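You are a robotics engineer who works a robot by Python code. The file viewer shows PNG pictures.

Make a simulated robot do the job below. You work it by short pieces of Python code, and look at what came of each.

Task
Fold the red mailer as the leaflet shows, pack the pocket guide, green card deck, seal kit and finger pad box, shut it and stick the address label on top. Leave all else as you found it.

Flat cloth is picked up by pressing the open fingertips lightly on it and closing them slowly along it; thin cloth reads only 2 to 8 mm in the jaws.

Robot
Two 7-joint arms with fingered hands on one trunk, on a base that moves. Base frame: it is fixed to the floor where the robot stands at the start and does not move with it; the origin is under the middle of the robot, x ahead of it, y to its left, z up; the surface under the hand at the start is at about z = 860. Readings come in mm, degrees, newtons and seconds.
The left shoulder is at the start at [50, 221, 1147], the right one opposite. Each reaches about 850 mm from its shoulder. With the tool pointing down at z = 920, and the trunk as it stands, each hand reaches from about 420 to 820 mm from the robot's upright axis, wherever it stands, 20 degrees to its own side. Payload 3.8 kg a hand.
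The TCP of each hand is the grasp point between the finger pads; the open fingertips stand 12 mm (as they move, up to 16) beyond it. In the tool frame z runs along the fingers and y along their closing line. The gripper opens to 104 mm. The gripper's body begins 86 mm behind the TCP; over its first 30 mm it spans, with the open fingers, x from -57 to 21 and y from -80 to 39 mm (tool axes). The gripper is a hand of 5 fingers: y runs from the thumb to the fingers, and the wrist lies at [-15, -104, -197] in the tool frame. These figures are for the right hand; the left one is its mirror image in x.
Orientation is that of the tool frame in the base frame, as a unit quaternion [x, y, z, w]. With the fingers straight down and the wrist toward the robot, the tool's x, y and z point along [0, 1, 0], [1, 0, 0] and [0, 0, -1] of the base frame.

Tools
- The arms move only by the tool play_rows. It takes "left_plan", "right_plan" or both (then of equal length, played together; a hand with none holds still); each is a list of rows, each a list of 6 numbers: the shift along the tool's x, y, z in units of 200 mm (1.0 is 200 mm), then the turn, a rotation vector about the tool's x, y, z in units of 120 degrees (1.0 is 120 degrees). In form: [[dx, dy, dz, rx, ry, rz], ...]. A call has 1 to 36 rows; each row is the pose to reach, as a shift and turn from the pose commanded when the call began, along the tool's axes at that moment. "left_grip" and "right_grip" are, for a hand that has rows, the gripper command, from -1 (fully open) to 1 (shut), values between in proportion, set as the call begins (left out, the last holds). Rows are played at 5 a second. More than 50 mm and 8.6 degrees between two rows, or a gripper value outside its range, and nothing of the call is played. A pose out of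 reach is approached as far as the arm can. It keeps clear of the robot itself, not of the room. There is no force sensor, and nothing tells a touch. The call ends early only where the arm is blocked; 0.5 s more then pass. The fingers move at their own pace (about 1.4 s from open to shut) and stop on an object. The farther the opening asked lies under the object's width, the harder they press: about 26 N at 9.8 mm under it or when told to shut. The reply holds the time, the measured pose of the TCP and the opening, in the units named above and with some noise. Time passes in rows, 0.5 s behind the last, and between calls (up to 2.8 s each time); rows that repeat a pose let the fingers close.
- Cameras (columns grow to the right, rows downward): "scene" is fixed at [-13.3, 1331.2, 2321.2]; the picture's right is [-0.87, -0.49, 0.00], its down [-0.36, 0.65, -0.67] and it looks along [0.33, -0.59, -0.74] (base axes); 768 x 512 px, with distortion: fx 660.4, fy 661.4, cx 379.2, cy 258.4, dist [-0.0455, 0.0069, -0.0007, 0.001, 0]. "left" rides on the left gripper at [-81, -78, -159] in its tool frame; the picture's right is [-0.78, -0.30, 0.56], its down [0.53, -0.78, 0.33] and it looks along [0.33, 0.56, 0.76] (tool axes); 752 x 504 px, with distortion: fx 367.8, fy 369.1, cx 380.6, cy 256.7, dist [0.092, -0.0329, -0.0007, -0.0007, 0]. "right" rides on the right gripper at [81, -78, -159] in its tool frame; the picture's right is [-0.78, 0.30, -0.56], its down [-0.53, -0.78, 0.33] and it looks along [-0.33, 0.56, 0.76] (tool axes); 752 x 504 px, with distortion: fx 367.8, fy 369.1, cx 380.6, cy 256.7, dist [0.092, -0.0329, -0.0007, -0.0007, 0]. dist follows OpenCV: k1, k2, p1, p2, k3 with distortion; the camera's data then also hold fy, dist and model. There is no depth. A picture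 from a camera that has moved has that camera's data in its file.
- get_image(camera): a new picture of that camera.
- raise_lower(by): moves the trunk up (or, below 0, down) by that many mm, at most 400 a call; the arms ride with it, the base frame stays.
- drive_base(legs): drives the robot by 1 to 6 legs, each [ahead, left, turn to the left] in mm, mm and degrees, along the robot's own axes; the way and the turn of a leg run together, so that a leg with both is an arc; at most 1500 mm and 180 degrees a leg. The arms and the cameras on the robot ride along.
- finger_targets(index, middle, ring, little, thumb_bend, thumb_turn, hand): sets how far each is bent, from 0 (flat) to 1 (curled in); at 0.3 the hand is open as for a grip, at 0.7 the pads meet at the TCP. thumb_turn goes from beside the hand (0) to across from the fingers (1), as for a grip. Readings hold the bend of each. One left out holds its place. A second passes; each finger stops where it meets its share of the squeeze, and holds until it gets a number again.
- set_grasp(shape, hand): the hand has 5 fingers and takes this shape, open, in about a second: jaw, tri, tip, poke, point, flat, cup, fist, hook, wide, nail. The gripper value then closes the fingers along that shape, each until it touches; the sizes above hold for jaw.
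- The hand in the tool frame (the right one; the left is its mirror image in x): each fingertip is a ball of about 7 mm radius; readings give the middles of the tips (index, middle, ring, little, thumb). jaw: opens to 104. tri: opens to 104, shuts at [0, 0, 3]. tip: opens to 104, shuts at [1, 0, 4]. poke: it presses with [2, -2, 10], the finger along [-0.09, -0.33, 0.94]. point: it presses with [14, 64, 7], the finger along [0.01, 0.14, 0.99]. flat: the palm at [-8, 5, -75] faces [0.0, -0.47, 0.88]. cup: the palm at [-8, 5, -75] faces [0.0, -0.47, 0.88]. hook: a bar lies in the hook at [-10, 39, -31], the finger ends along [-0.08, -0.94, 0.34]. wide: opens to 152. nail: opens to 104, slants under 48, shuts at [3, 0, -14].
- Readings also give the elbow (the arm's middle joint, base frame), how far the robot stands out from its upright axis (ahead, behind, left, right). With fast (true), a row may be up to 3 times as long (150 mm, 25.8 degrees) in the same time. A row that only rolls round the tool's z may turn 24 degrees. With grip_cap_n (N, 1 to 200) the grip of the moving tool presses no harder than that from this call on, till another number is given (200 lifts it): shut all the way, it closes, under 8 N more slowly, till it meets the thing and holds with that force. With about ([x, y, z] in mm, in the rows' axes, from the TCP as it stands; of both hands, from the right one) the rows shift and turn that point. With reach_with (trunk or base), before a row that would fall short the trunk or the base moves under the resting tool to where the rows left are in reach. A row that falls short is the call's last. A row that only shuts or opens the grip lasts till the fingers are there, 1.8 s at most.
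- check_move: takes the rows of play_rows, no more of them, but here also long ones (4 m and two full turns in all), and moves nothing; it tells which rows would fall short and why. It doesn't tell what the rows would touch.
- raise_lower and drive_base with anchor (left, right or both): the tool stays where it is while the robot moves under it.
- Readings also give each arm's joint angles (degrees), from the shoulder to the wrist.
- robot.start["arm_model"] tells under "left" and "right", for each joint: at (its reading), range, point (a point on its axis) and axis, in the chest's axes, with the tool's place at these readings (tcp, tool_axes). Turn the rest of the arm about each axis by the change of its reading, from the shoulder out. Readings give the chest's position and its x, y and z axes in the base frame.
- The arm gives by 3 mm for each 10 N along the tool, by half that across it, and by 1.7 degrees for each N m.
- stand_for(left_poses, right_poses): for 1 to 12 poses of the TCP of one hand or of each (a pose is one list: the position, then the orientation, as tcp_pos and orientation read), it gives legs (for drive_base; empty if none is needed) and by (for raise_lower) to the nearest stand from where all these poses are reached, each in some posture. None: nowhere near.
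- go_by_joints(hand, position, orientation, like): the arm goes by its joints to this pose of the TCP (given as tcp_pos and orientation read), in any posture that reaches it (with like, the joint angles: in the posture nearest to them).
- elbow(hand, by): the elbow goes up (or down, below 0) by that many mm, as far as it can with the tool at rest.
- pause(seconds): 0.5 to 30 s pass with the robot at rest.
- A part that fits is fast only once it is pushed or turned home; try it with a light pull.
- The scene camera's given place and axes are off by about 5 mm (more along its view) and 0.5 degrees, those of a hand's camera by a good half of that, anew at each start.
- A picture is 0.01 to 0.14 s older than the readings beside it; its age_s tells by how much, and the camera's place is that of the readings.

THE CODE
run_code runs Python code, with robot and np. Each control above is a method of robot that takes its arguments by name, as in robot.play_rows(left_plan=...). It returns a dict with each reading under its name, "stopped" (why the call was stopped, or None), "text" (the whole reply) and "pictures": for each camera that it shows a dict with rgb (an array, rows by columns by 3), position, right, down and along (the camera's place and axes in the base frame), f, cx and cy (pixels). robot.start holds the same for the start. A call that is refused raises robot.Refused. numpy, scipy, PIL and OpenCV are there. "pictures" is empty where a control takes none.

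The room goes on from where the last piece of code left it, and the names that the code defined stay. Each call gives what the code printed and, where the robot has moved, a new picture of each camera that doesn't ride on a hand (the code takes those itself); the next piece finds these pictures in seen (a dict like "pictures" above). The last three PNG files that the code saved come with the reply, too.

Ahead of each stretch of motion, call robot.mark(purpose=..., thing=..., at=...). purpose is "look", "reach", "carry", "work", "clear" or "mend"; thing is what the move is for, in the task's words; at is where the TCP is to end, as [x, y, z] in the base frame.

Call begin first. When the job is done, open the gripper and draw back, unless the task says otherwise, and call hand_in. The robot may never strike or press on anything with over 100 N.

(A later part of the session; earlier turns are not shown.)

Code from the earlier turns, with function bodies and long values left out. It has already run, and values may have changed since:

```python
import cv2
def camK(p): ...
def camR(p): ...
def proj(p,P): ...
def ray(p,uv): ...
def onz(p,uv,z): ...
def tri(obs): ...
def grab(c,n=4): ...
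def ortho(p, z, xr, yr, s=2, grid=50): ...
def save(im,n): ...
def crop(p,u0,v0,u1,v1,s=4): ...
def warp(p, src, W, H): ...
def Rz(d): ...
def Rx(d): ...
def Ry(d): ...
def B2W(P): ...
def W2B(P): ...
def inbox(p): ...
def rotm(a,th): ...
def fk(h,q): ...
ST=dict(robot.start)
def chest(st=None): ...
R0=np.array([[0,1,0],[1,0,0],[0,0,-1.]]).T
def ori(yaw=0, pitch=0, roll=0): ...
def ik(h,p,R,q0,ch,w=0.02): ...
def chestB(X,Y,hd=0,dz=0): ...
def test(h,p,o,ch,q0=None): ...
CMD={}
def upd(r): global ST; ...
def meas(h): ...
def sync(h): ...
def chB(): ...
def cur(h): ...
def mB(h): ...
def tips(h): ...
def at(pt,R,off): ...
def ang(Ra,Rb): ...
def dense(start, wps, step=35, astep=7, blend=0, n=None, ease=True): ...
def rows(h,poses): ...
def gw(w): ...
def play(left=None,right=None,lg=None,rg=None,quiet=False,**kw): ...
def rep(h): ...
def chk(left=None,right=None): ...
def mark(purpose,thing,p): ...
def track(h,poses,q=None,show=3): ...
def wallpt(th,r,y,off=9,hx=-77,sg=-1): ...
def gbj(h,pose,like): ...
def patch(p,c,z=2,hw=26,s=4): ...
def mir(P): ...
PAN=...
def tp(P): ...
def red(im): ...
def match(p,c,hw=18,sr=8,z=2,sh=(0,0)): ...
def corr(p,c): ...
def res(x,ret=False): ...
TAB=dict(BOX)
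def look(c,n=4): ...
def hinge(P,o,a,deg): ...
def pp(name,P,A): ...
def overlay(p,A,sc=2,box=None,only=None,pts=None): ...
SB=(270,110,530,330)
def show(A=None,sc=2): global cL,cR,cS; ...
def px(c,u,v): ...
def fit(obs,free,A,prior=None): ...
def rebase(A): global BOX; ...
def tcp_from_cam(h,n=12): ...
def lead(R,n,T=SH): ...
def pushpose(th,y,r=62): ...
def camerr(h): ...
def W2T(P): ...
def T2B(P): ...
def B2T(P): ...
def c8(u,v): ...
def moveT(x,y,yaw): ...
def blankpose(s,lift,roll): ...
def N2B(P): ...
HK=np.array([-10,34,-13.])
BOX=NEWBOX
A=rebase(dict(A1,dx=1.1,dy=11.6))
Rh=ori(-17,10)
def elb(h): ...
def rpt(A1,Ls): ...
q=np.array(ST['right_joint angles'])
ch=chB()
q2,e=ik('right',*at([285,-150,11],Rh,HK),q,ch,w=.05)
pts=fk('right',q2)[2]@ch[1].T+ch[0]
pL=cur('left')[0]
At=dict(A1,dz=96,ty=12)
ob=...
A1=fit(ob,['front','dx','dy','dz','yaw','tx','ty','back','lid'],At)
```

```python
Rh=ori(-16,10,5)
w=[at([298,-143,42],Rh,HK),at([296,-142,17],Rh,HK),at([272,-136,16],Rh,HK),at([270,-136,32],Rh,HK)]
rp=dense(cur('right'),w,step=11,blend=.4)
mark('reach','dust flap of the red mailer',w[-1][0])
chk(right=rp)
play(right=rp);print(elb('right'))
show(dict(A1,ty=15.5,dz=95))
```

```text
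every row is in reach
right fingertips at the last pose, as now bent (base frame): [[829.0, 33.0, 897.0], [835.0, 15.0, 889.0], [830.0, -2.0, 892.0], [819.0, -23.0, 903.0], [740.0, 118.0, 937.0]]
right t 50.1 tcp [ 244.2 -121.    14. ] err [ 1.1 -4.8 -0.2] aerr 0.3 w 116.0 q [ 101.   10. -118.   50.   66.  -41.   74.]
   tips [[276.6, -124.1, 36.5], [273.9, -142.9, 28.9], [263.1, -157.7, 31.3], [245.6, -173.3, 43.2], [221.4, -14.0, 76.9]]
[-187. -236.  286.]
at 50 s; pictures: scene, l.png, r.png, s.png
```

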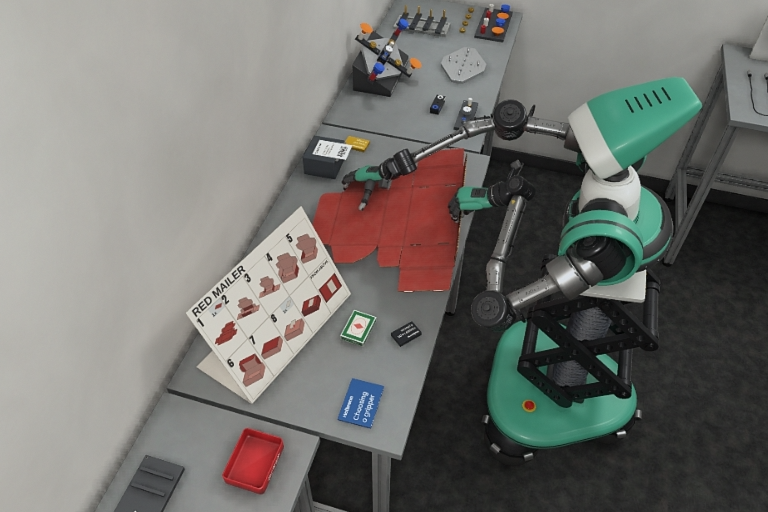

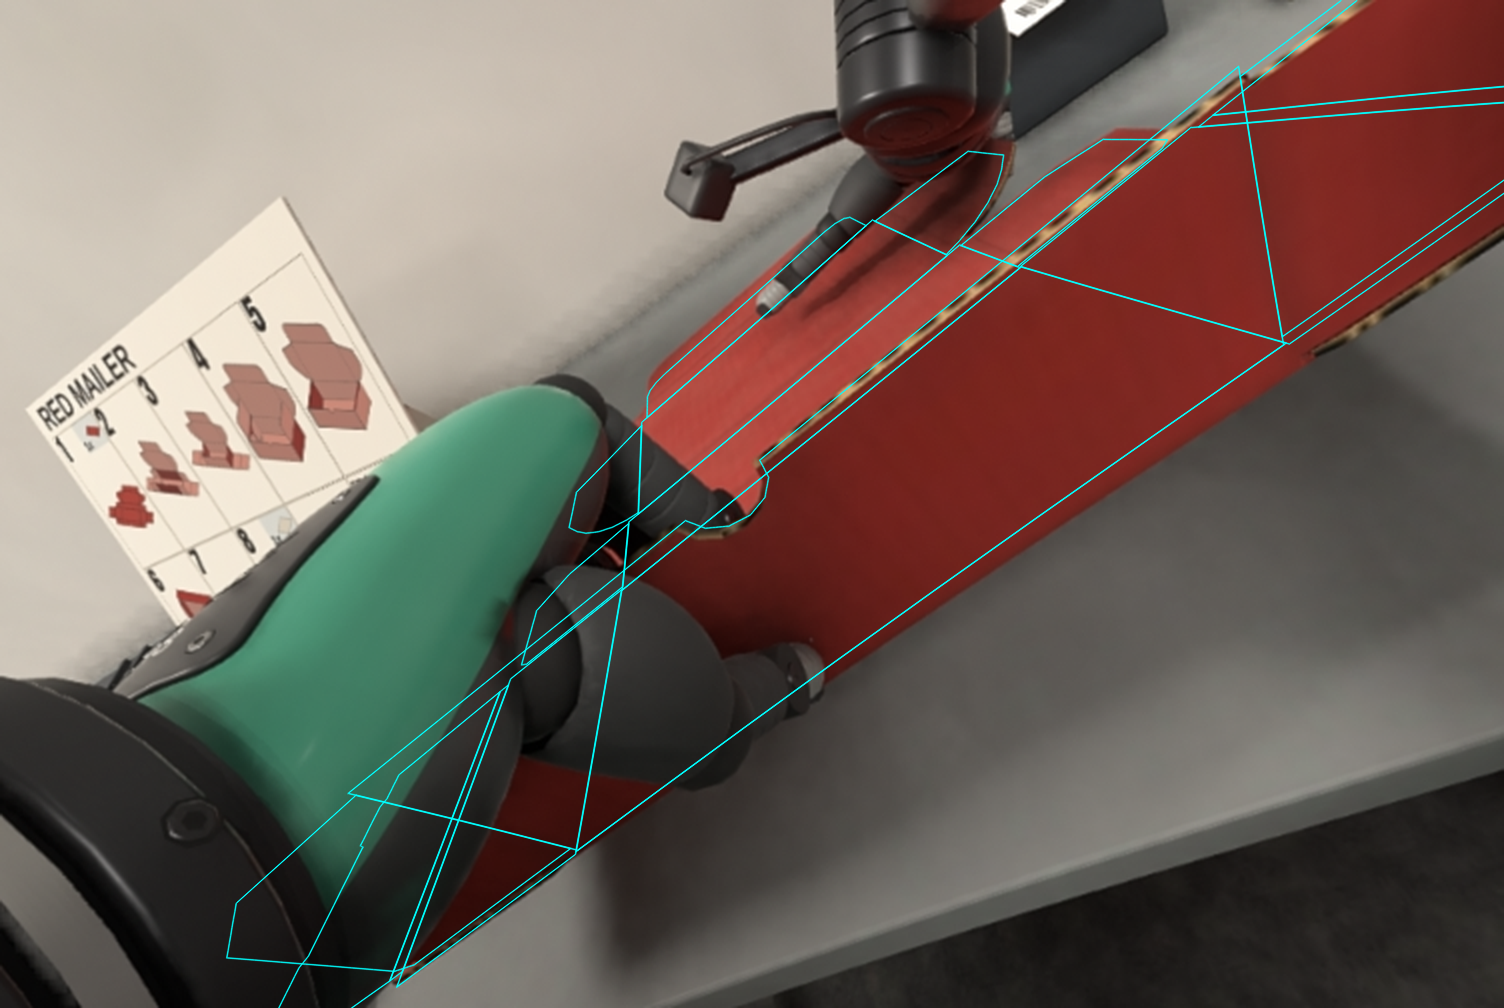

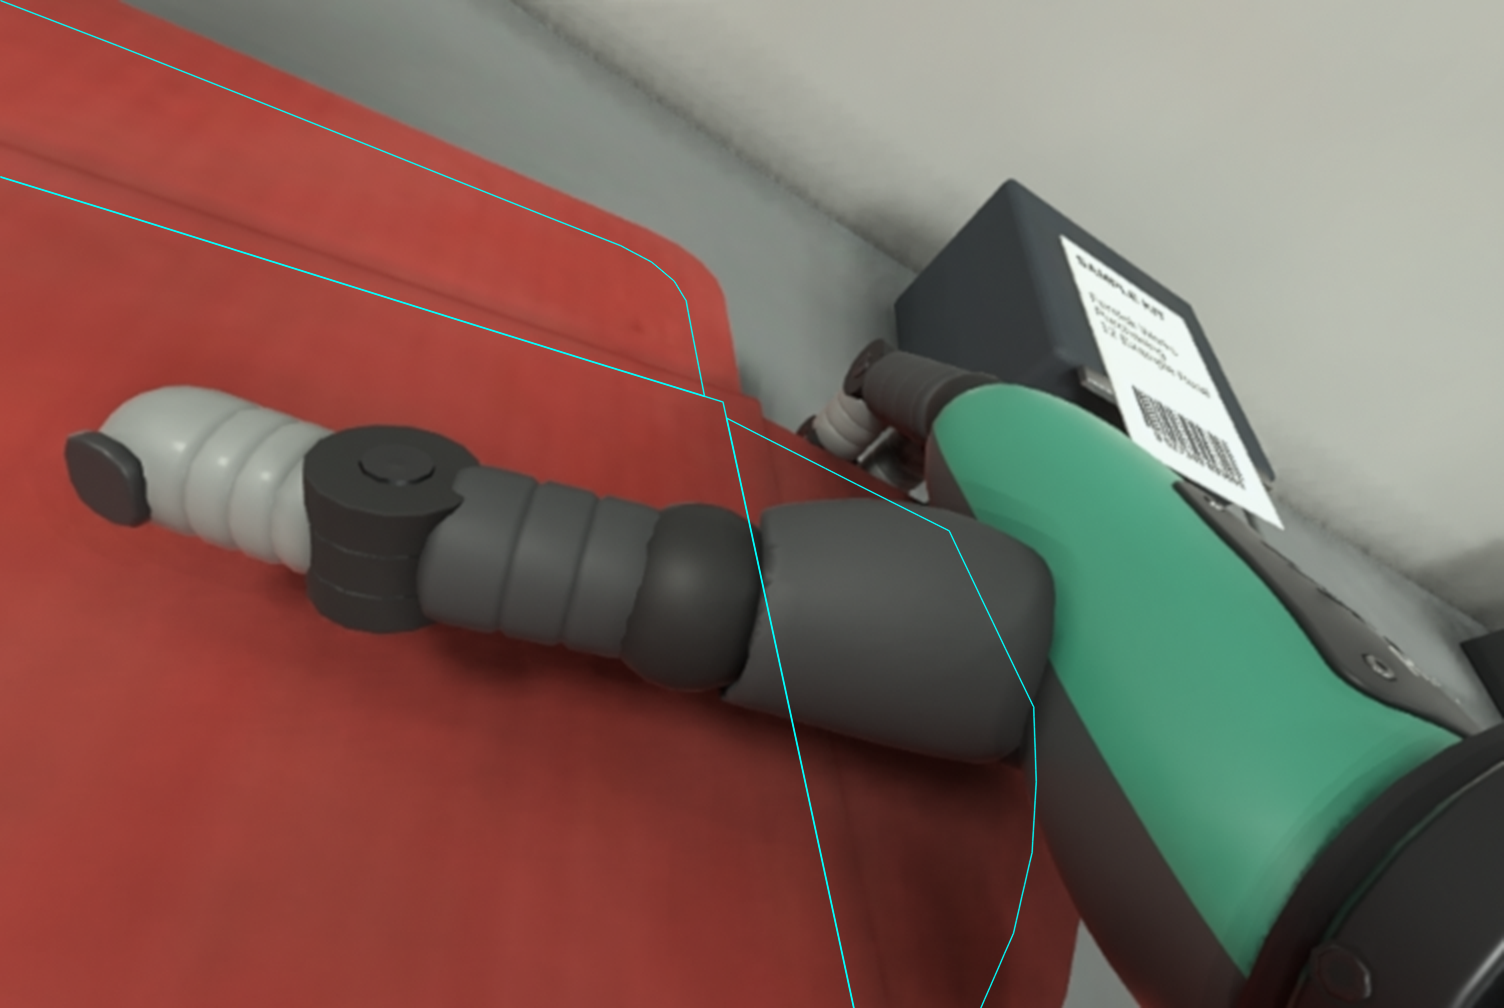

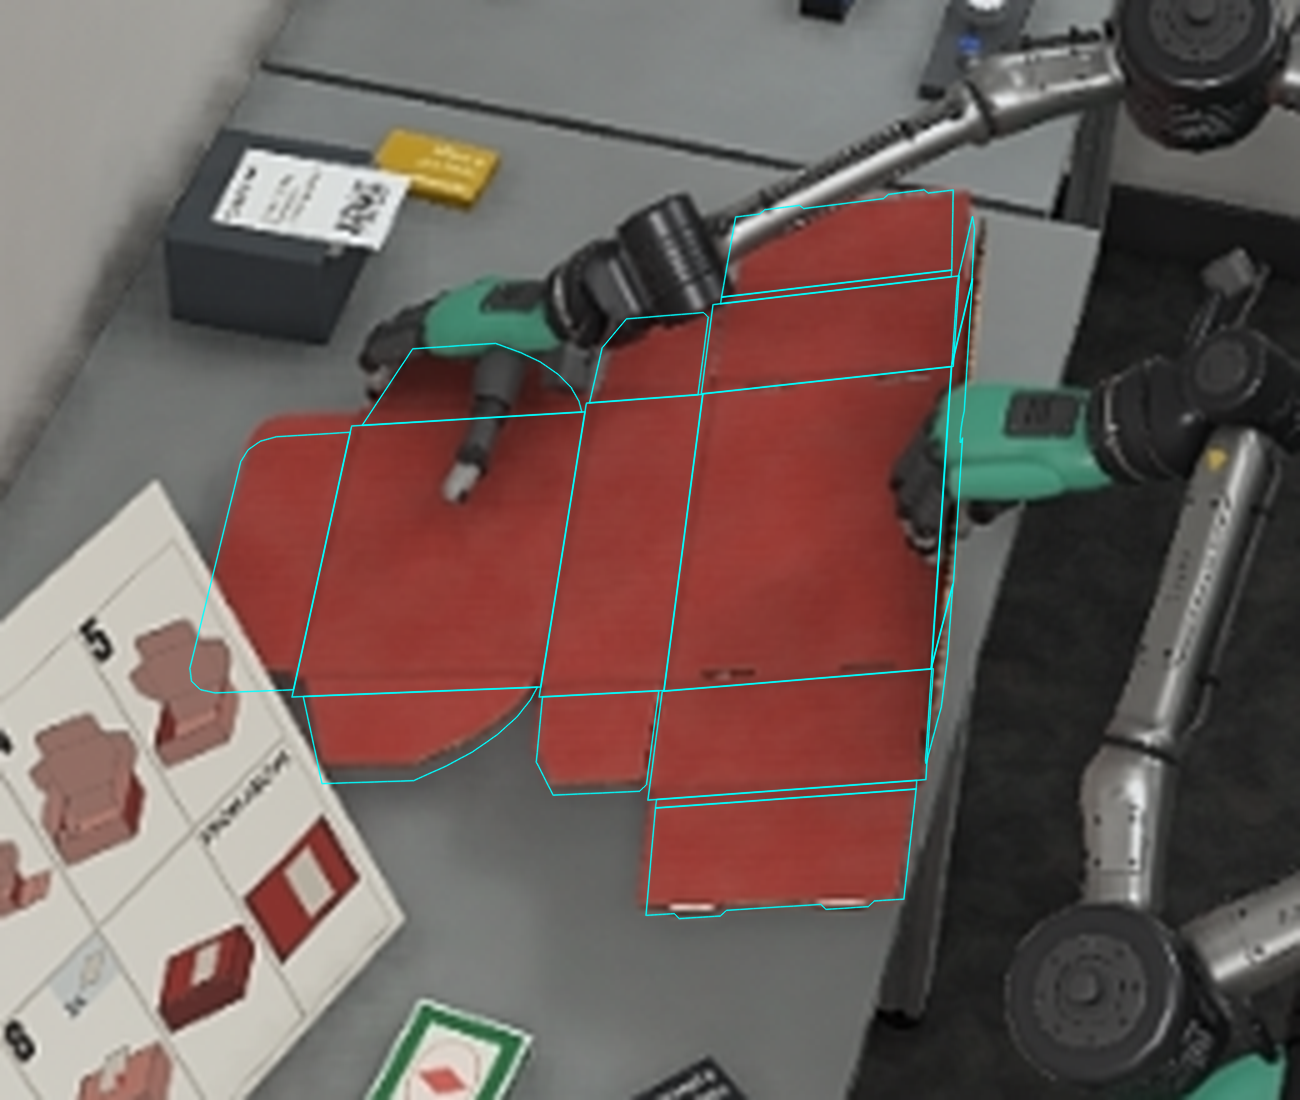

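```python
def bias(h,d): CMD[h]=(CMD[h][0]+Rz(BOX['a'])@np.array(d,float),CMD[h][1])
bias('left',[0,0.8,-3.2])
pL=cur('left')[0]
lp=dense(cur('left'),[(np.array([-76,24,90.]),ori(-3,7,-3)),(np.array([-80,24,50.]),ori(0,7,-1)),(np.array([-80,24,23.]),ori(0,7,0))],step=16,astep=4,blend=.5)
rp=dense(cur('right'),[at([271,-136,36],Rh,HK),at([267,-136,42],Rh,HK)],n=len(lp))
mark('work','red mailer',lp[-1][0])
play(left=lp,right=rp)
lp=[lp[-1]]*3+dense(lp[-1],[(np.array([-70,24,24.]),ori(0,5,0))],n=3)+dense((np.array([-70,24,24.]),ori(0,5,0)),[(np.array([-68,24,3.]),ori(0,5,0))],n=6)
rp=[rp[-1]]*6+dense(rp[-1],[at([264,-136,42],Rh,HK)],n=6)
mark('work','base of the red mailer',lp[-1][0])
play(left=lp,right=rp,lg=gw(96))
print(ST['left_fingertips'],ST['right_fingertips'])
A=dict(A,back=11,lid=7,front=82)
show(A)
```

```text
left t 52.2 tcp [-80.2  23.   24.7] err [-0.2 -1.   1.7] aerr 0.6 w 0.0 q [  51.   27.  -67.  130.    8. -109.   76.]
   tips [[-76.8, 16.4, 21.0], [-75.1, 33.8, 21.0], [-76.2, 50.9, 24.3], [-77.8, 66.7, 37.7], [-88.8, 24.0, 19.8]]
right t 52.2 tcp [ 239.4 -118.8   24.6] err [-0.8 -2.6  0.4] aerr 0.3 w 115.4 q [ 102.   11. -118.   53.   65.  -42.   75.]
   tips [[271.5, -123.0, 46.9], [269.2, -140.6, 39.6], [258.3, -155.5, 41.9], [240.9, -171.1, 53.8], [214.3, -11.8, 87.1]]
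left t 56.7 tcp [-68.3  23.1   7.9] err [-0.3 -0.9  4.9] aerr 1.1 w 96.4 q [  50.   27.  -66.  127.    8. -106.   75.]
   tips [[-12.4, 16.7, 9.0], [-13.2, 34.1, 11.3], [-12.8, 52.3, 13.4], [-16.0, 66.1, 30.9], [-122.8, 22.6, -0.9]]
right t 56.7 tcp [ 236.4 -117.8   24.6] err [-0.8 -1.5  0.4] aerr 0.3 w 114.9 q [ 103.   12. -118.   54.   64.  -42.   76.]
   tips [[266.6, -120.1, 47.4], [266.1, -139.6, 39.6], [255.3, -154.5, 41.9], [238.4, -170.3, 53.9], [212.8, -10.5, 87.2]]
[[-6.4, 55.7, 4.8], [11.0, 55.2, 2.5], [29.2, 55.8, 0.4], [43.0, 54.4, -17.3], [-0.5, -55.1, 3.0]] [[8.1, 33.0, -16.7], [-11.4, 36.8, -9.9], [-28.4, 31.2, -14.8], [-47.1, 21.8, -30.4], [102.1, -42.1, -61.7]]
at 57 s; pictures: scene, l.png, r.png, s.png
```

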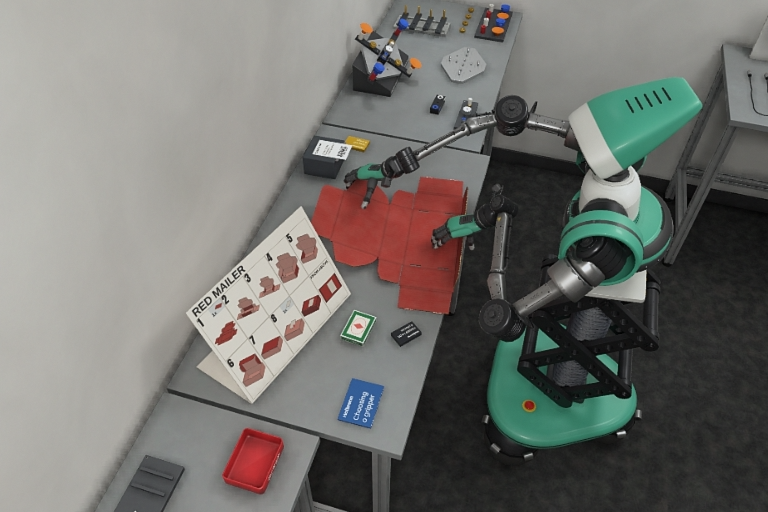

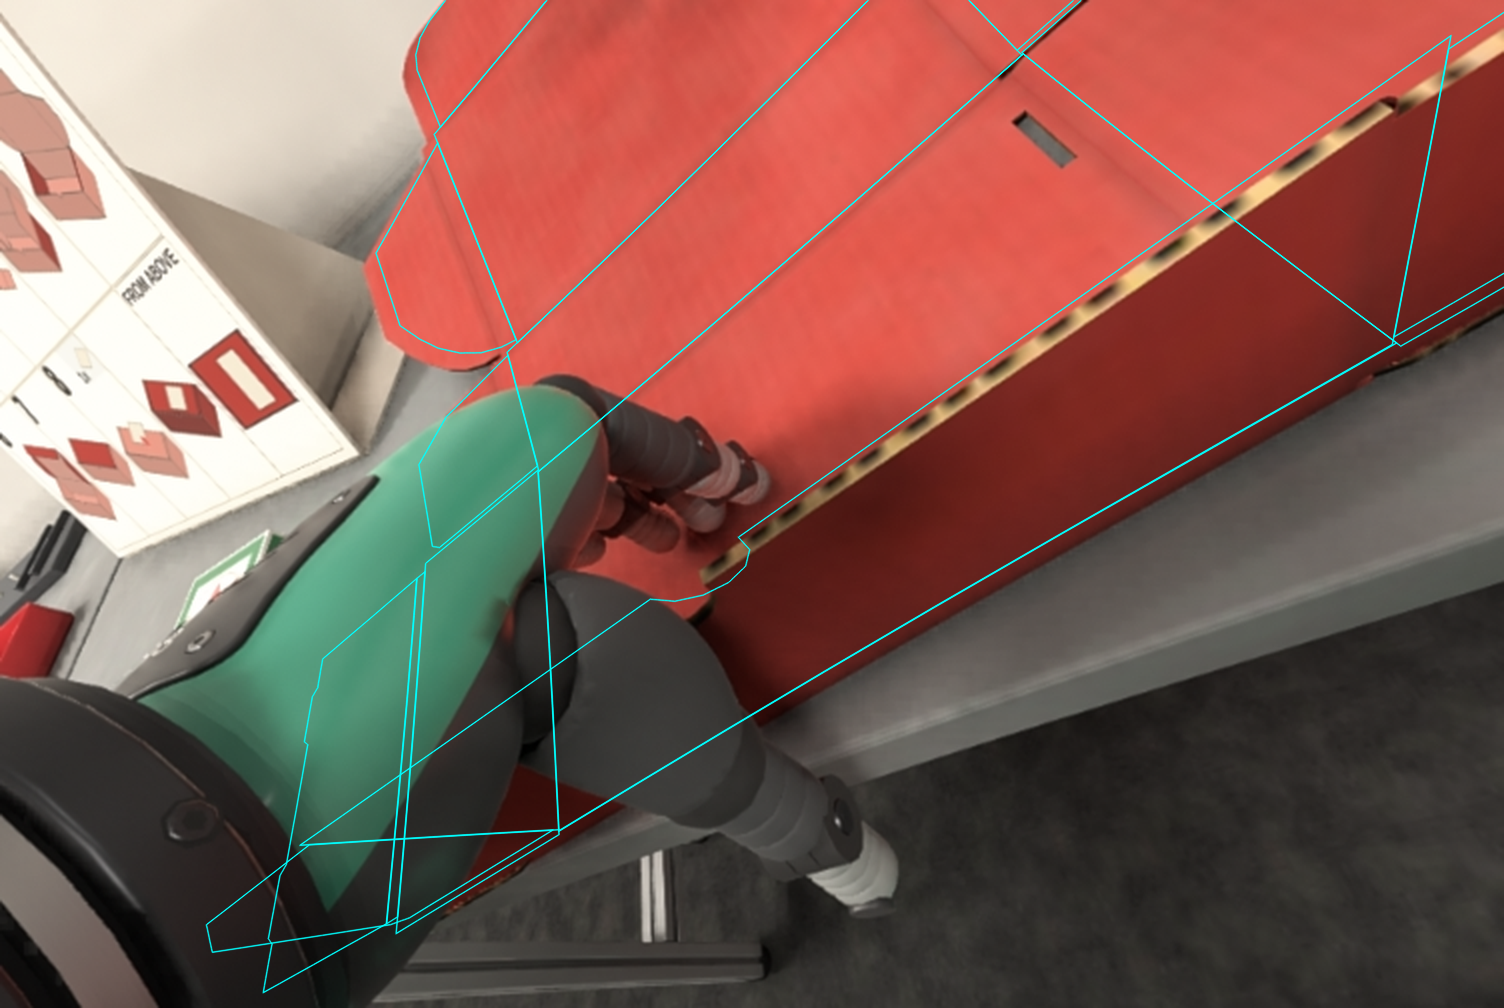

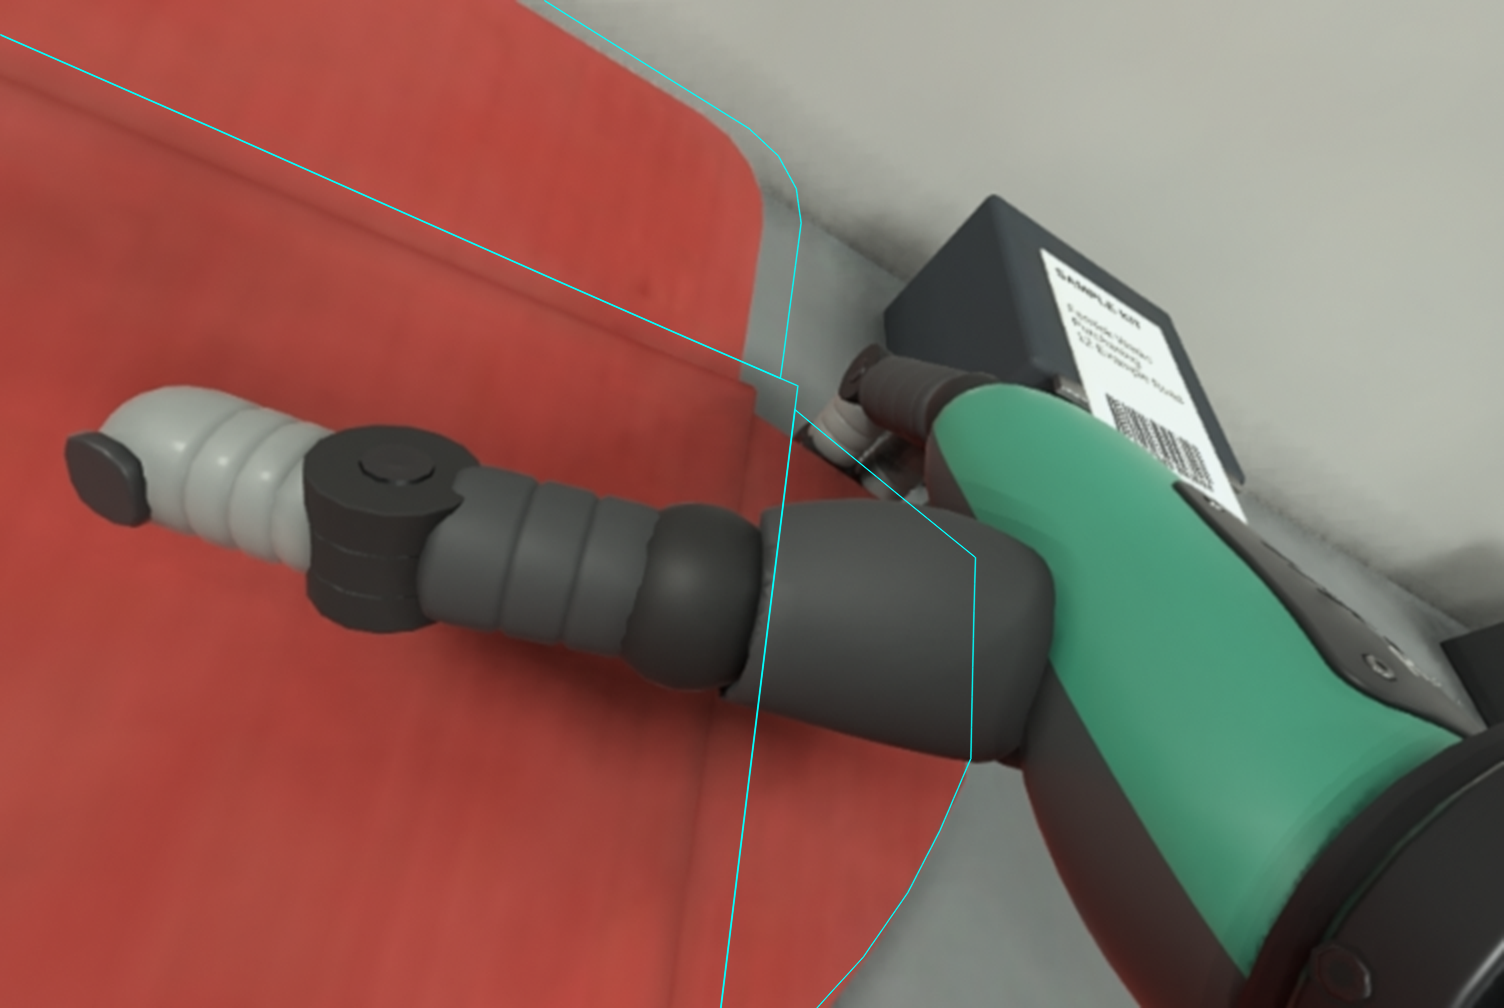

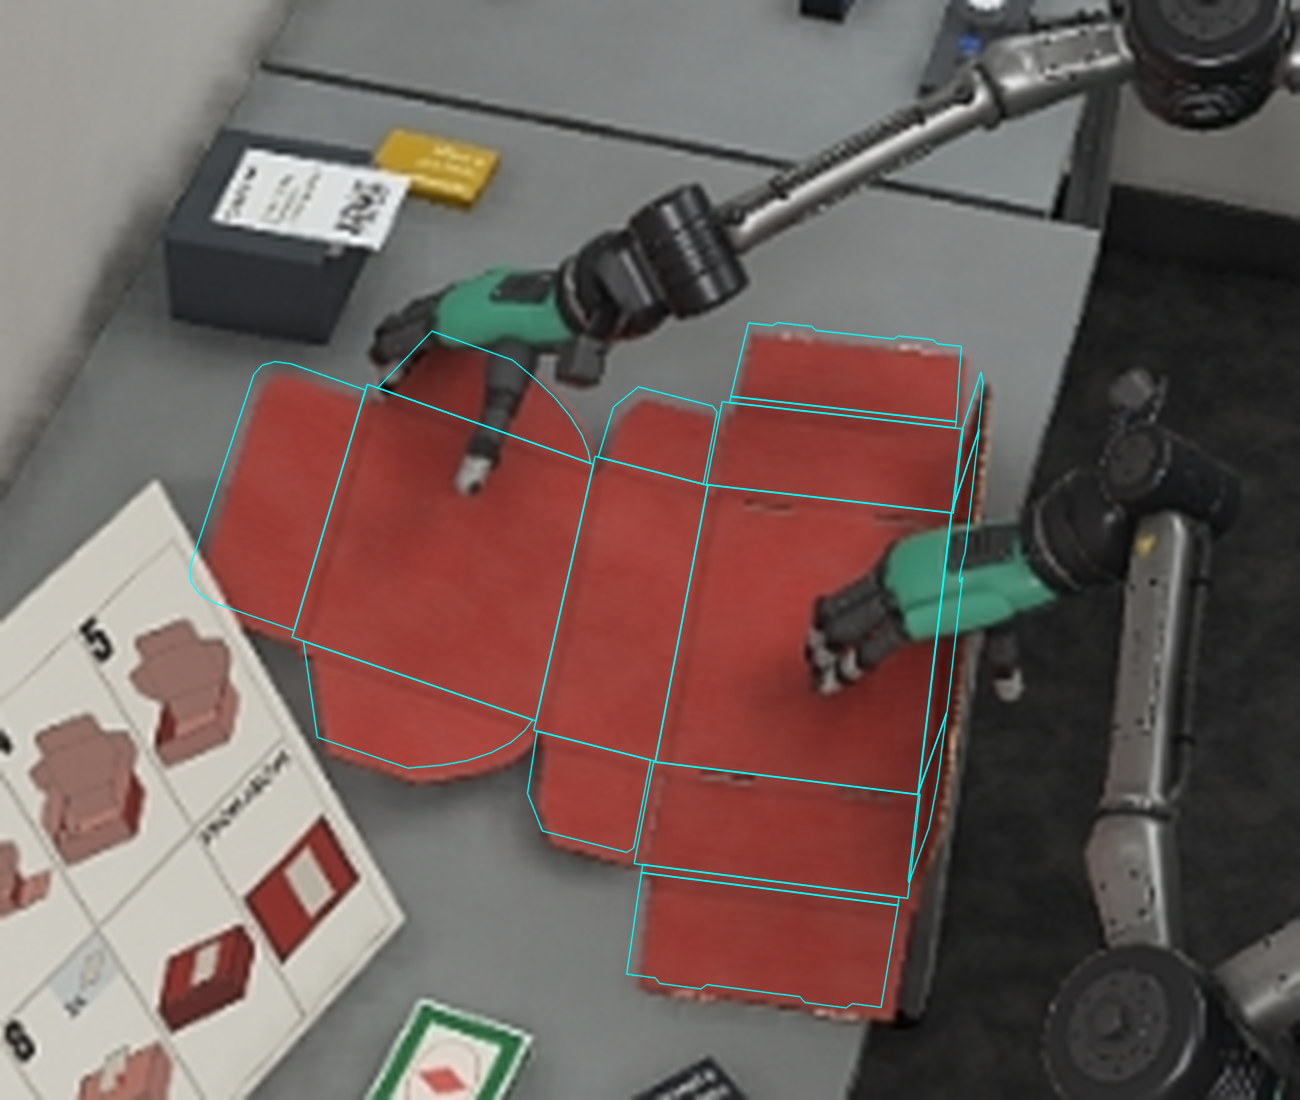

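```python
ob=[('l','base',(40.5,-115),(1044,140)),('l','front',(-152,-10.5),(702,573)),('l','front',(-152,-118),(1385,97)),('l','front',(-77.5,-118),(1368,376)),('s','innerR',(71,-276.5),(752,331)),('s','innerR',(-71,-276.5),(966,355)),('s','innerL',(71,276.5),(638,987)),('s','innerL',(-71,276.5),(892,1020)),
('l','dustL',(273,176.5),(364,264)),('l','dustL',(218,176.5),(387,340)),('l','lid',(303,110.5),(422,152)),('r','lid',(303,-110.5),(756,387)),('s','earBR',(134,-190.5),(641,401)),('s','earBL',(134,190.5),(551,845)),('l','lid',(153,110.5),(498,358)),('r','tuck',[(372,-85),(372,85)],(600,52)),('r','lid',[(152,-110.5),(303,-110.5)],(688,850)),('r','dustR',(218,-176.5),(970,760))]
A1=fit(ob,['front','dx','dy','yaw','back','lid','dustR'],A)
A=rebase(A1);print(B2T([0,0,0]),BOX['a']-TAB['a'])
def inv_pp(name,P,A):
    o=pp(name,np.array([0,0,0.]),A);M=np.array([pp(name,e,A)-o for e in np.eye(3)]).T
    return (np.asarray(P)-o)@M,M
print(inv_pp('dustR',tips('right'),A)[0].round(1));print(tips('left').round(1),camerr('left'))
```

```text
{'front': 82.8, 'dx': -4.0, 'dy': 8.9, 'yaw': 0.5, 'back': 11.9, 'lid': 5.1, 'dustR': 9.2} res [ 0.1 -1.2  1.5  0.5 -0.1 -1.  -6.   2.3 -0.7  0.2 -0.8 -0.1 -0.5  0.3 -0.2  0.1  0.3  3.8 -0.2  1.8  0.5  1.3  0.8 -3.6 -0.3 -0.9 -0.4 -0.2  1.2  0.2  0.5
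 -4.1 -0.   1.3]
BOX {'o': array([525.62,  57.22, 860.  ]), 'a': np.float64(20.90150466639763)}
[-35.63  19.88   0.  ] 8.001504666397631
[[ 275.  -130.4   -7.4]
 [ 272.1 -148.4  -17.8]
 [ 262.3 -163.9  -14.8]
 [ 249.5 -182.    -1.1]
 [ 236.1  -30.3   63.1]]
[[  -8.3    7.9    9. ]
 [  -8.9   25.3   11.3]
 [  -8.4   43.4   13.4]
 [ -11.5   57.2   30.9]
 [-118.7   14.7   -0.9]] [-4.  -0.4  5.1]
at 57 s; pictures: none, as the robot has not moved
```

```python
MT=np.array([-11.4,36.8,-9.9])
print(cur('right')[0]+cur('right')[1]@MT)
def lidpose(th,ph,ps,R,fp=(268,-147,-9)):
    return at(pp('dustR',np.array(fp,float),dict(back=th,lid=ph,dustR=ps)),R,MT)
w=[lidpose(18,8,10,ori(-15,10,5),(270,-147,-12)),lidpose(26,13,13,ori(-13,10,6),(269,-147,-9)),lidpose(36,18,15,ori(-10,10,8),(268,-147,-8.5)),lidpose(46,21,15,ori(-7,10,10),(267,-147,-8.5)),lidpose(54,22,15,ori(-5,10,12),(267,-147,-8.5))]
for p,R in w:print((p+R@MT).round(1))
rp=dense(cur('right'),w,step=14,blend=.5)
track('right',rp)
p,R=cur('left')
mark('work','back wall of the red mailer',w[-1][0])
play(left=[(p+[0,0,-2],R)],right=rp)
print(ST['left_fingertips'],ST['right_fingertips'],camerr('left'),camerr('right'))
A=dict(A,back=54,lid=22,dustR=15)
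show(A)
```

```text
[ 269.53 -149.37   39.32]
[ 257.1 -148.7   70. ]
[ 236.1 -148.2  106.1]
[ 205.4 -148.1  138.8]
[ 173.5 -148.1  160.5]
[ 148.4 -148.1  172.8]
0 [ 237. -127.   30.] e0.0 [ 104.   12. -118.   55.   65.  -43.   75.] el [-188. -253.  299.]
3 [ 220. -128.   67.] e0.0 [ 109.   17. -118.   65.   65.  -45.   76.] el [-199. -278.  326.]
6 [ 197. -128.  100.] e0.0 [ 114.   23. -117.   75.   66.  -46.   76.] el [-215. -306.  348.]
9 [ 168. -129.  128.] e0.0 [ 118.   30. -116.   85.   66.  -47.   75.] el [-237. -335.  365.]
12 [ 133. -130.  150.] e0.0 [ 122.   37. -115.   94.   67.  -47.   74.] el [-263. -364.  374.]
14 [ 115. -131.  159.] e0.0 [ 123.   41. -115.   99.   68.  -47.   74.] el [-277. -378.  375.]
left t 60.2 tcp [-64.5  15.    7.9] err [-0.7 -0.7  6.9] aerr 1.8 w 96.9 q [  50.   27.  -66.  127.    7. -106.   75.]
   tips [[-8.7, 8.2, 9.7], [-9.1, 25.9, 11.1], [-8.9, 43.8, 14.2], [-12.3, 57.5, 31.7], [-119.8, 15.8, -1.9]]
right t 60.2 tcp [ 114.8 -129.2  159.9] err [-0.4  1.5  0.5] aerr 0.3 w 115.0 q [ 123.   42. -113.  100.   67.  -48.   74.]
   tips [[144.6, -128.4, 183.4], [147.9, -146.7, 173.5], [140.0, -163.5, 173.8], [125.3, -184.0, 183.2], [70.3, -35.7, 233.1]]
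[[-6.4, 55.7, 4.8], [11.3, 55.3, 3.4], [29.2, 55.8, 0.4], [43.0, 54.4, -17.3], [0.4, -56.1, 3.2]] [[8.1, 33.0, -16.7], [-11.4, 36.8, -9.9], [-28.4, 31.2, -14.8], [-47.8, 21.0, -30.5], [102.2, -42.4, -62.0]] [-6.3 -1.5  6.3] [-1.8  1.3  0.2]
at 60 s; pictures: scene, l.png, r.png, s.png
```

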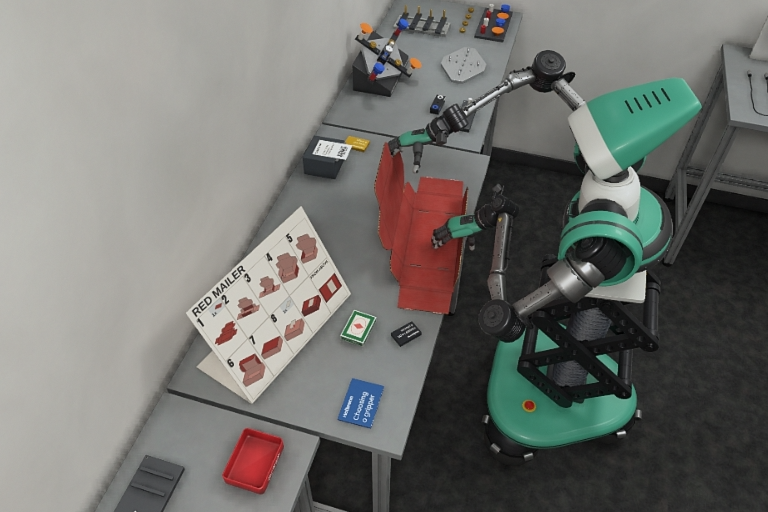

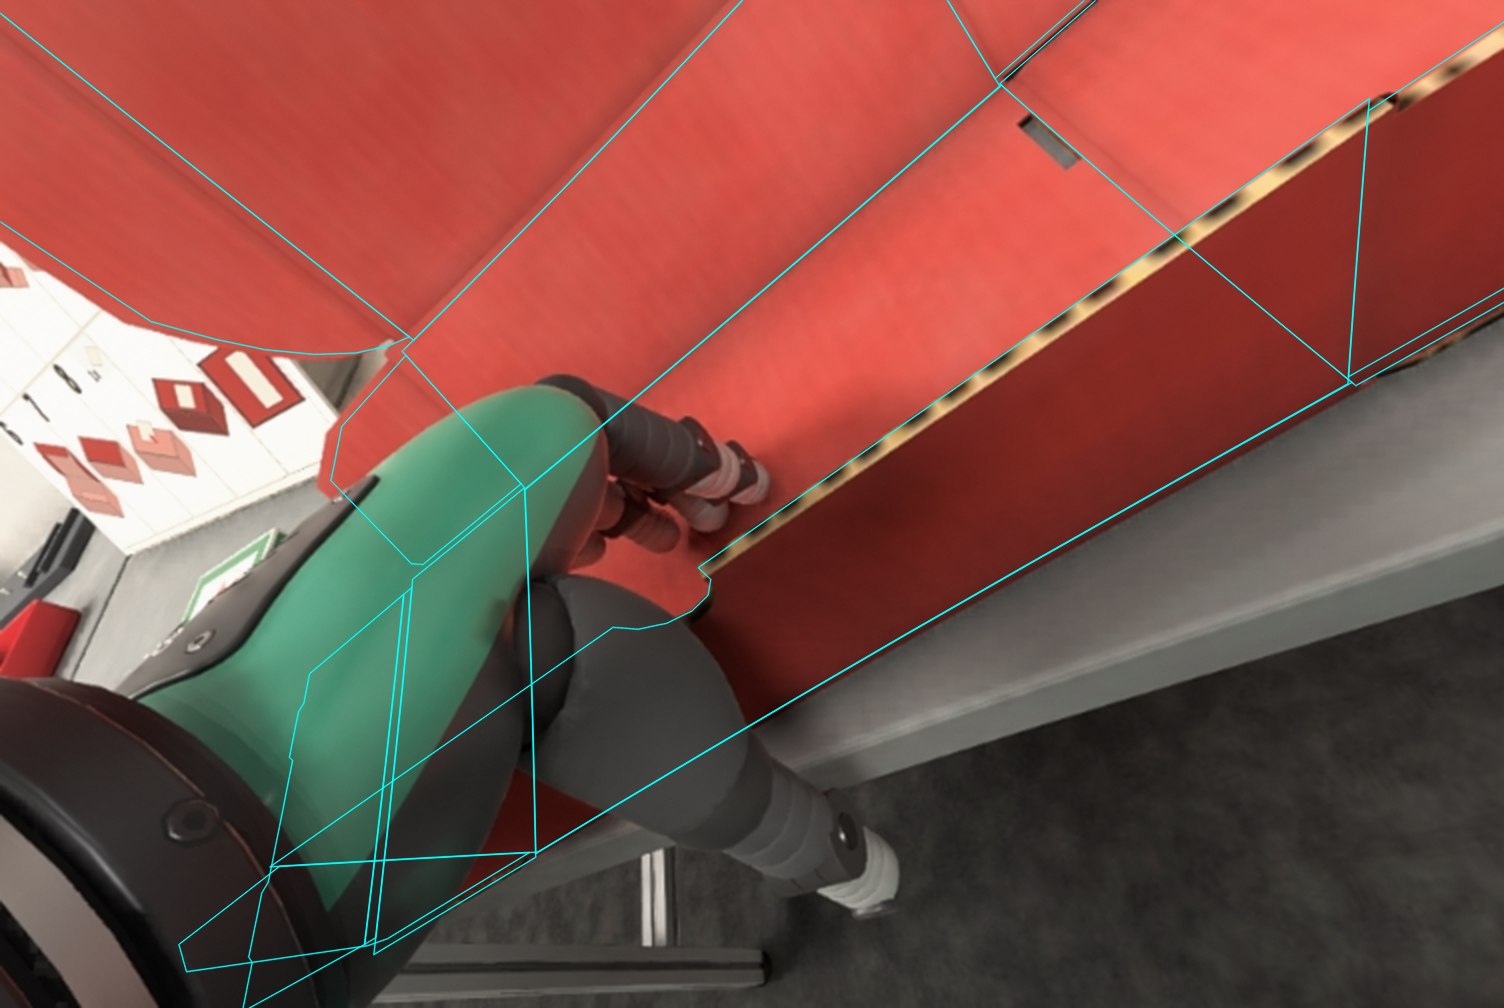

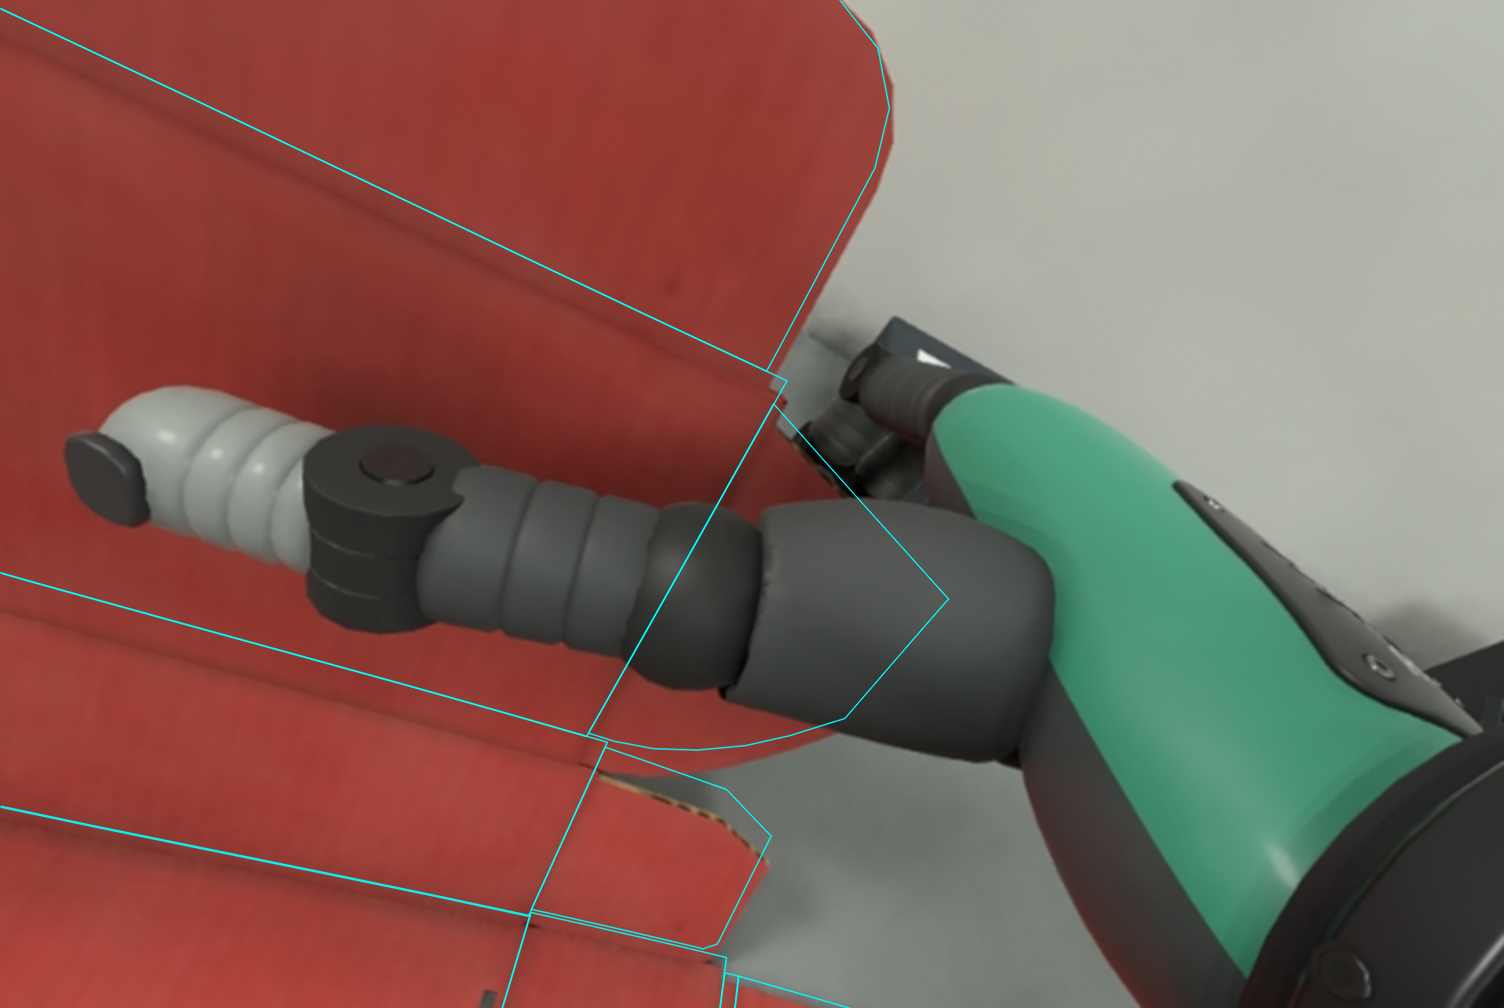

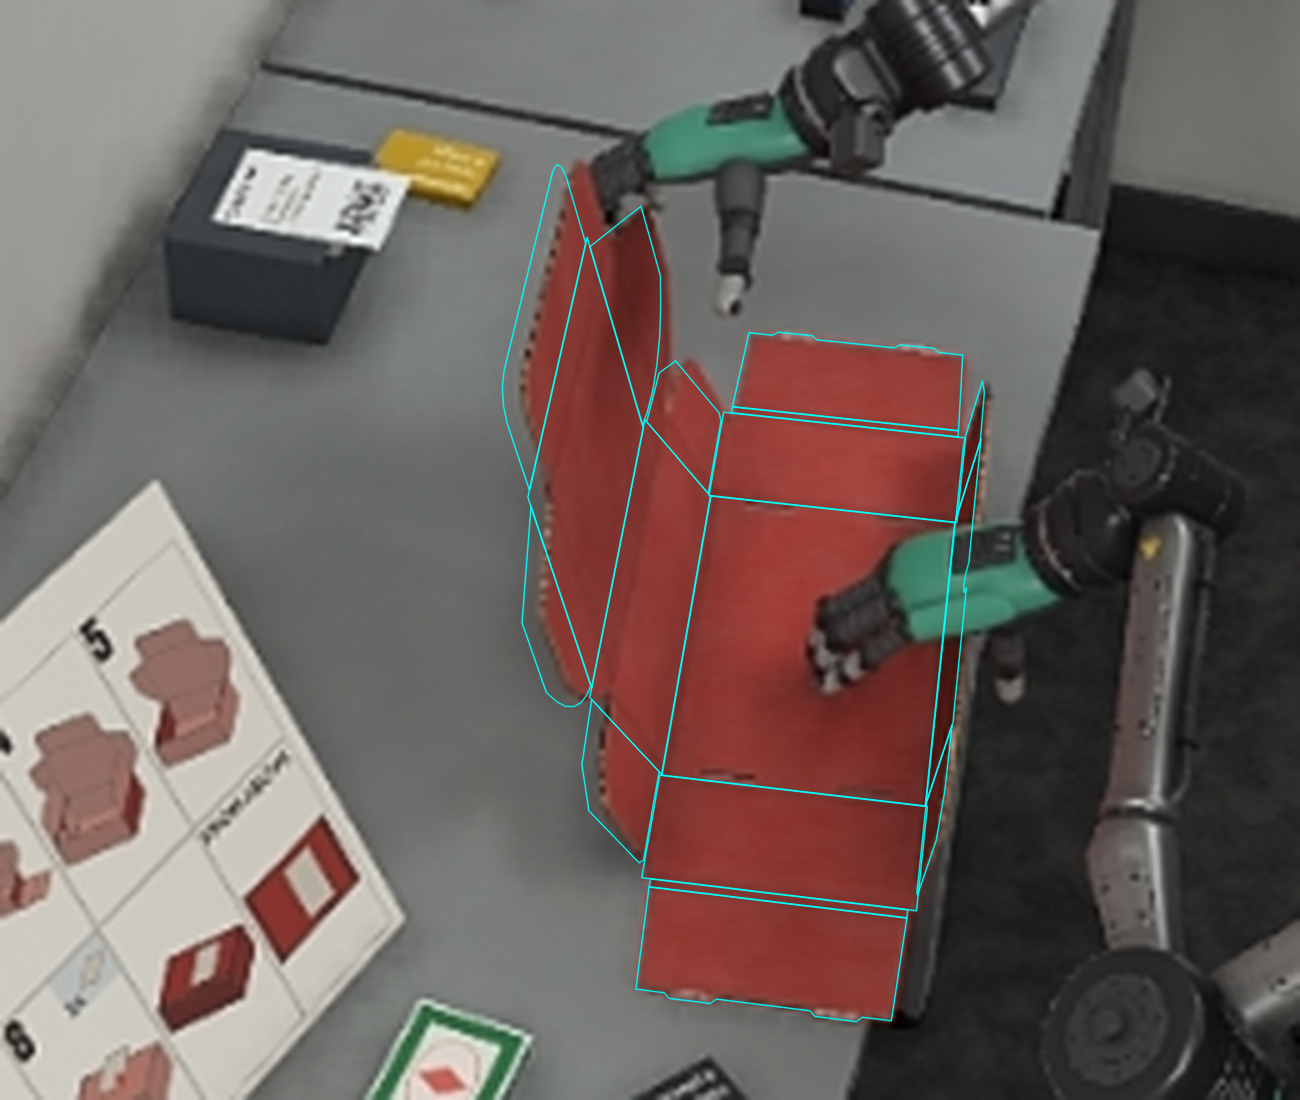

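```python
ob=[('l','base',(40.5,-115),(1049,142)),('l','earBL',(134,190.5),(318,485)),('l','earBL',(147,166),(327,430)),('l','lid',(153,110.5),(390,343)),('l','dustL',(218,176.5),(122,322)),('r','lid',(303,-110.5),(787,403)),('r','earBR',(134,-190.5),(769,865)),('r','lid',(152.5,-110.5),(581,765)),('r','base',(56.5,-115),(489,991)),
('r','back',[(151.5,-118),(151.5,118)],(100,636)),('r','lid',[(303,-110),(303,110)],(100,88)),('s','earBL',(134,190.5),(601,808)),('s','innerL',(71,276.5),(638,987)),('s','innerR',(71,-276.5),(752,331)),('r','dustR',[(296,-110.5),(273,-176.5)],(820,472)),('s','tuck',[(372,-85),(372,85)],(540,290))]
A1=fit(ob,['dx','dy','yaw','back','lid','dustR','tuck'],A)
print(inv_pp('dustR',tips('right'),A1)[0].round(1))
```

```text
{'dx': -1.5, 'dy': 1.5, 'yaw': -0.7, 'back': 62.8, 'lid': 14.7, 'dustR': 9.4, 'tuck': -5.2} res [-2.1  3.  -0.3  0.9 -1.   1.7  1.9  0.3  0.   2.7  3.5  1.   1.4 -0.3 -0.2 -0.6  1.8  0.9 -1.3 -3.2 -0.2 -0.2 -1.2  0.5  0.7  0.5 -0.   0. ]
[[ 273.4 -126.4  -11.9]
 [ 264.6 -143.5  -20.4]
 [ 263.2 -161.4  -15.7]
 [ 269.2 -184.5   -3.2]
 [ 305.6  -49.6   86.4]]
at 60 s; pictures: none, as the robot has not moved
```

```python
A=rebase(A1);A['tuck']=0
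from matplotlib.path import Path as MP
def seg(a,b,ra,rb,n,nm): return [(np.array(a)+(np.array(b)-np.array(a))*t,ra+(rb-ra)*t,nm) for t in np.linspace(0,1,n)]
MCP=np.array([[6,33,-74],[-11,36,-72],[-28,35,-73],[-44,30,-77.]])
def hand_spheres(h,T):
    T=np.array(T,float).copy();m=np.array([-1,1,1]) if h=='left' else np.ones(3);T*=m;S=[]
    for i,nm in enumerate(['index','middle','ring','little']):
        a,b=MCP[i],T[i];L1,L2=(44,46) if i<3 else (36,38);d=np.linalg.norm(b-a);u=(b-a)/d;d=min(d,L1+L2-.1)
        x=(L1**2-L2**2+d*d)/(2*d);hh=np.sqrt(max(L1**2-x*x,0));n=np.array([0,u[2],-u[1]]);n/=np.linalg.norm(n)
        pip=a+u*x+n*hh;mid=(pip+b)/2+n*3
        S+=seg(a,pip,10,10,4,nm+'P')+seg(pip,mid,9,8,3,nm+'M')[1:]+seg(mid,b,8,7.5,3,nm+'T')[1:]
    tb=np.array([5,-28,-86.]);u=T[4]-tb
    S+=seg(tb+u*.1,tb+u*.38,17,16,3,'thumbB')+seg(tb+u*.5,tb+u*.8,12,11,4,'thumbM')+seg(tb+u*.88,T[4],9,8,2,'thumbT')
    for x in(8,-15,-40):S+=seg([x,-25,-108],[x,27,-79],16,13,5,'palm')
    S+=seg([-15,-48,-122],[-15,-104,-197],36,38,4,'wrist')+[(np.array([84,-83,-166.]),25,'cam')]+seg([20,-72,-155],[65,-82,-166],9,9,3,'camarm')
    return np.array([s_[0] for s_ in S])*m,np.array([s_[1] for s_ in S]),[s_[2] for s_ in S]
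def hs(h,pose,T=None):
    c,r,n=hand_spheres(h,ST[h+'_fingertips'] if T is None else T);return pose[0]+c@pose[1].T,r,n
def panel_dist(name,C,A):
    q,_=inv_pp(name,C,A);P=np.array(PAN[name],float);ins=MP(P).contains_points(q[:,:2])
    a=P;b=np.roll(P,-1,0);ab=b-a;t=np.clip(((q[:,None,:2]-a)*ab).sum(2)/np.maximum((ab*ab).sum(1),1e-9),0,1)
    d2=np.linalg.norm(q[:,None,:2]-(a+t[...,None]*ab),axis=2).min(1);d2[ins]=0
    return np.hypot(d2,q[:,2])-1,q[:,2]
def clear(h,pose,A,T=None,other=None,lim=8,skip=()):
    C,r,n=hs(h,pose,T);out={}
    for k in PAN:
        if k in skip:continue
        d,z=panel_dist(k,C,A);d=d-r
        for i in np.where(d<lim)[0]:
            key=n[i]+'>'+k+('+' if z[i]>0 else '-');out[key]=min(out.get(key,99),round(float(d[i])))
    d=C[:,2]-r
    for i in np.where((d<lim)&(B2T(C)[:,0]+r>-133))[0]:out[n[i]+'>table']=min(out.get(n[i]+'>table',99),round(float(d[i])))
    if other is not None:
        D=np.linalg.norm(C[:,None]-other[0],axis=2)-r[:,None]-other[1];i,j=np.unravel_index(D.argmin(),D.shape)
        if D[i,j]<30:out[n[i]+'>>'+other[2][j]]=round(float(D[i,j]))
    return out
def drawhand(im,p,h,pose,T=None,sc=2,box=(0,0)):
    C,r,n=hs(h,pose,T);q=inbox(p);uv=(proj(q,C)-box[:2]+.5)*sc-.5
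    for u,rr,c in zip(uv,r,C):
        if u[0]>-3000:cv2.circle(im,(int(u[0]),int(u[1])),int(rr*p['f']*sc/((c-q['position'])@q['along'])),(255,255,0),1)
    return im
im=overlay(cS,None,5,SB);drawhand(im,cS,'left',mB('left'),sc=5,box=np.array(SB));drawhand(im,cS,'right',mB('right'),sc=5,box=np.array(SB));save(im,'s')
im=overlay(cR,None);drawhand(im,cR,'right',mB('right'));save(im,'r')
HL=hs('left',mB('left'))
def swing(th,ph,pitch,roll,fp,hd=0):
    R=Rz(hd)@Ry(-pitch)@Rx(roll)@R0
    return lidpose(th,ph,10,R,fp),dict(A,back=th,lid=ph,dustR=10)
q=np.array(ST['right_joint angles'])
for a in[(63,15,10,12,(264.6,-143.5,-20),-5),(75,16,12,17,(264,-144,-15),-3),(90,18,17,25,(263,-145,-11)),(105,20,24,33,(262,-146,-9)),(115,22,28,38,(262,-146,-9)),(122,23,30,42,(262,-146,-9))]:
    ps,Aa=swing(*a);q,e=ik('right',*ps,q,chB())
    print(a[:4],ps[0].round(),'e%.1f'%e,q.round(),clear('right',ps,Aa,other=HL),{k:v for k,v in clear('left',mB('left'),Aa,lim=15).items() if 'lid' in k or 'tuck' in k or 'back' in k})
```

```text
BOX {'o': array([523.65,  58.12, 860.  ]), 'a': np.float64(20.245917998212164)}
Traceback (most recent call last):
  File "code39", line 3, in <module>
    from matplotlib.path import Path as MP
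ModuleNotFoundError: No module named 'matplotlib'
at 60 s; pictures: none, as the robot has not moved
```

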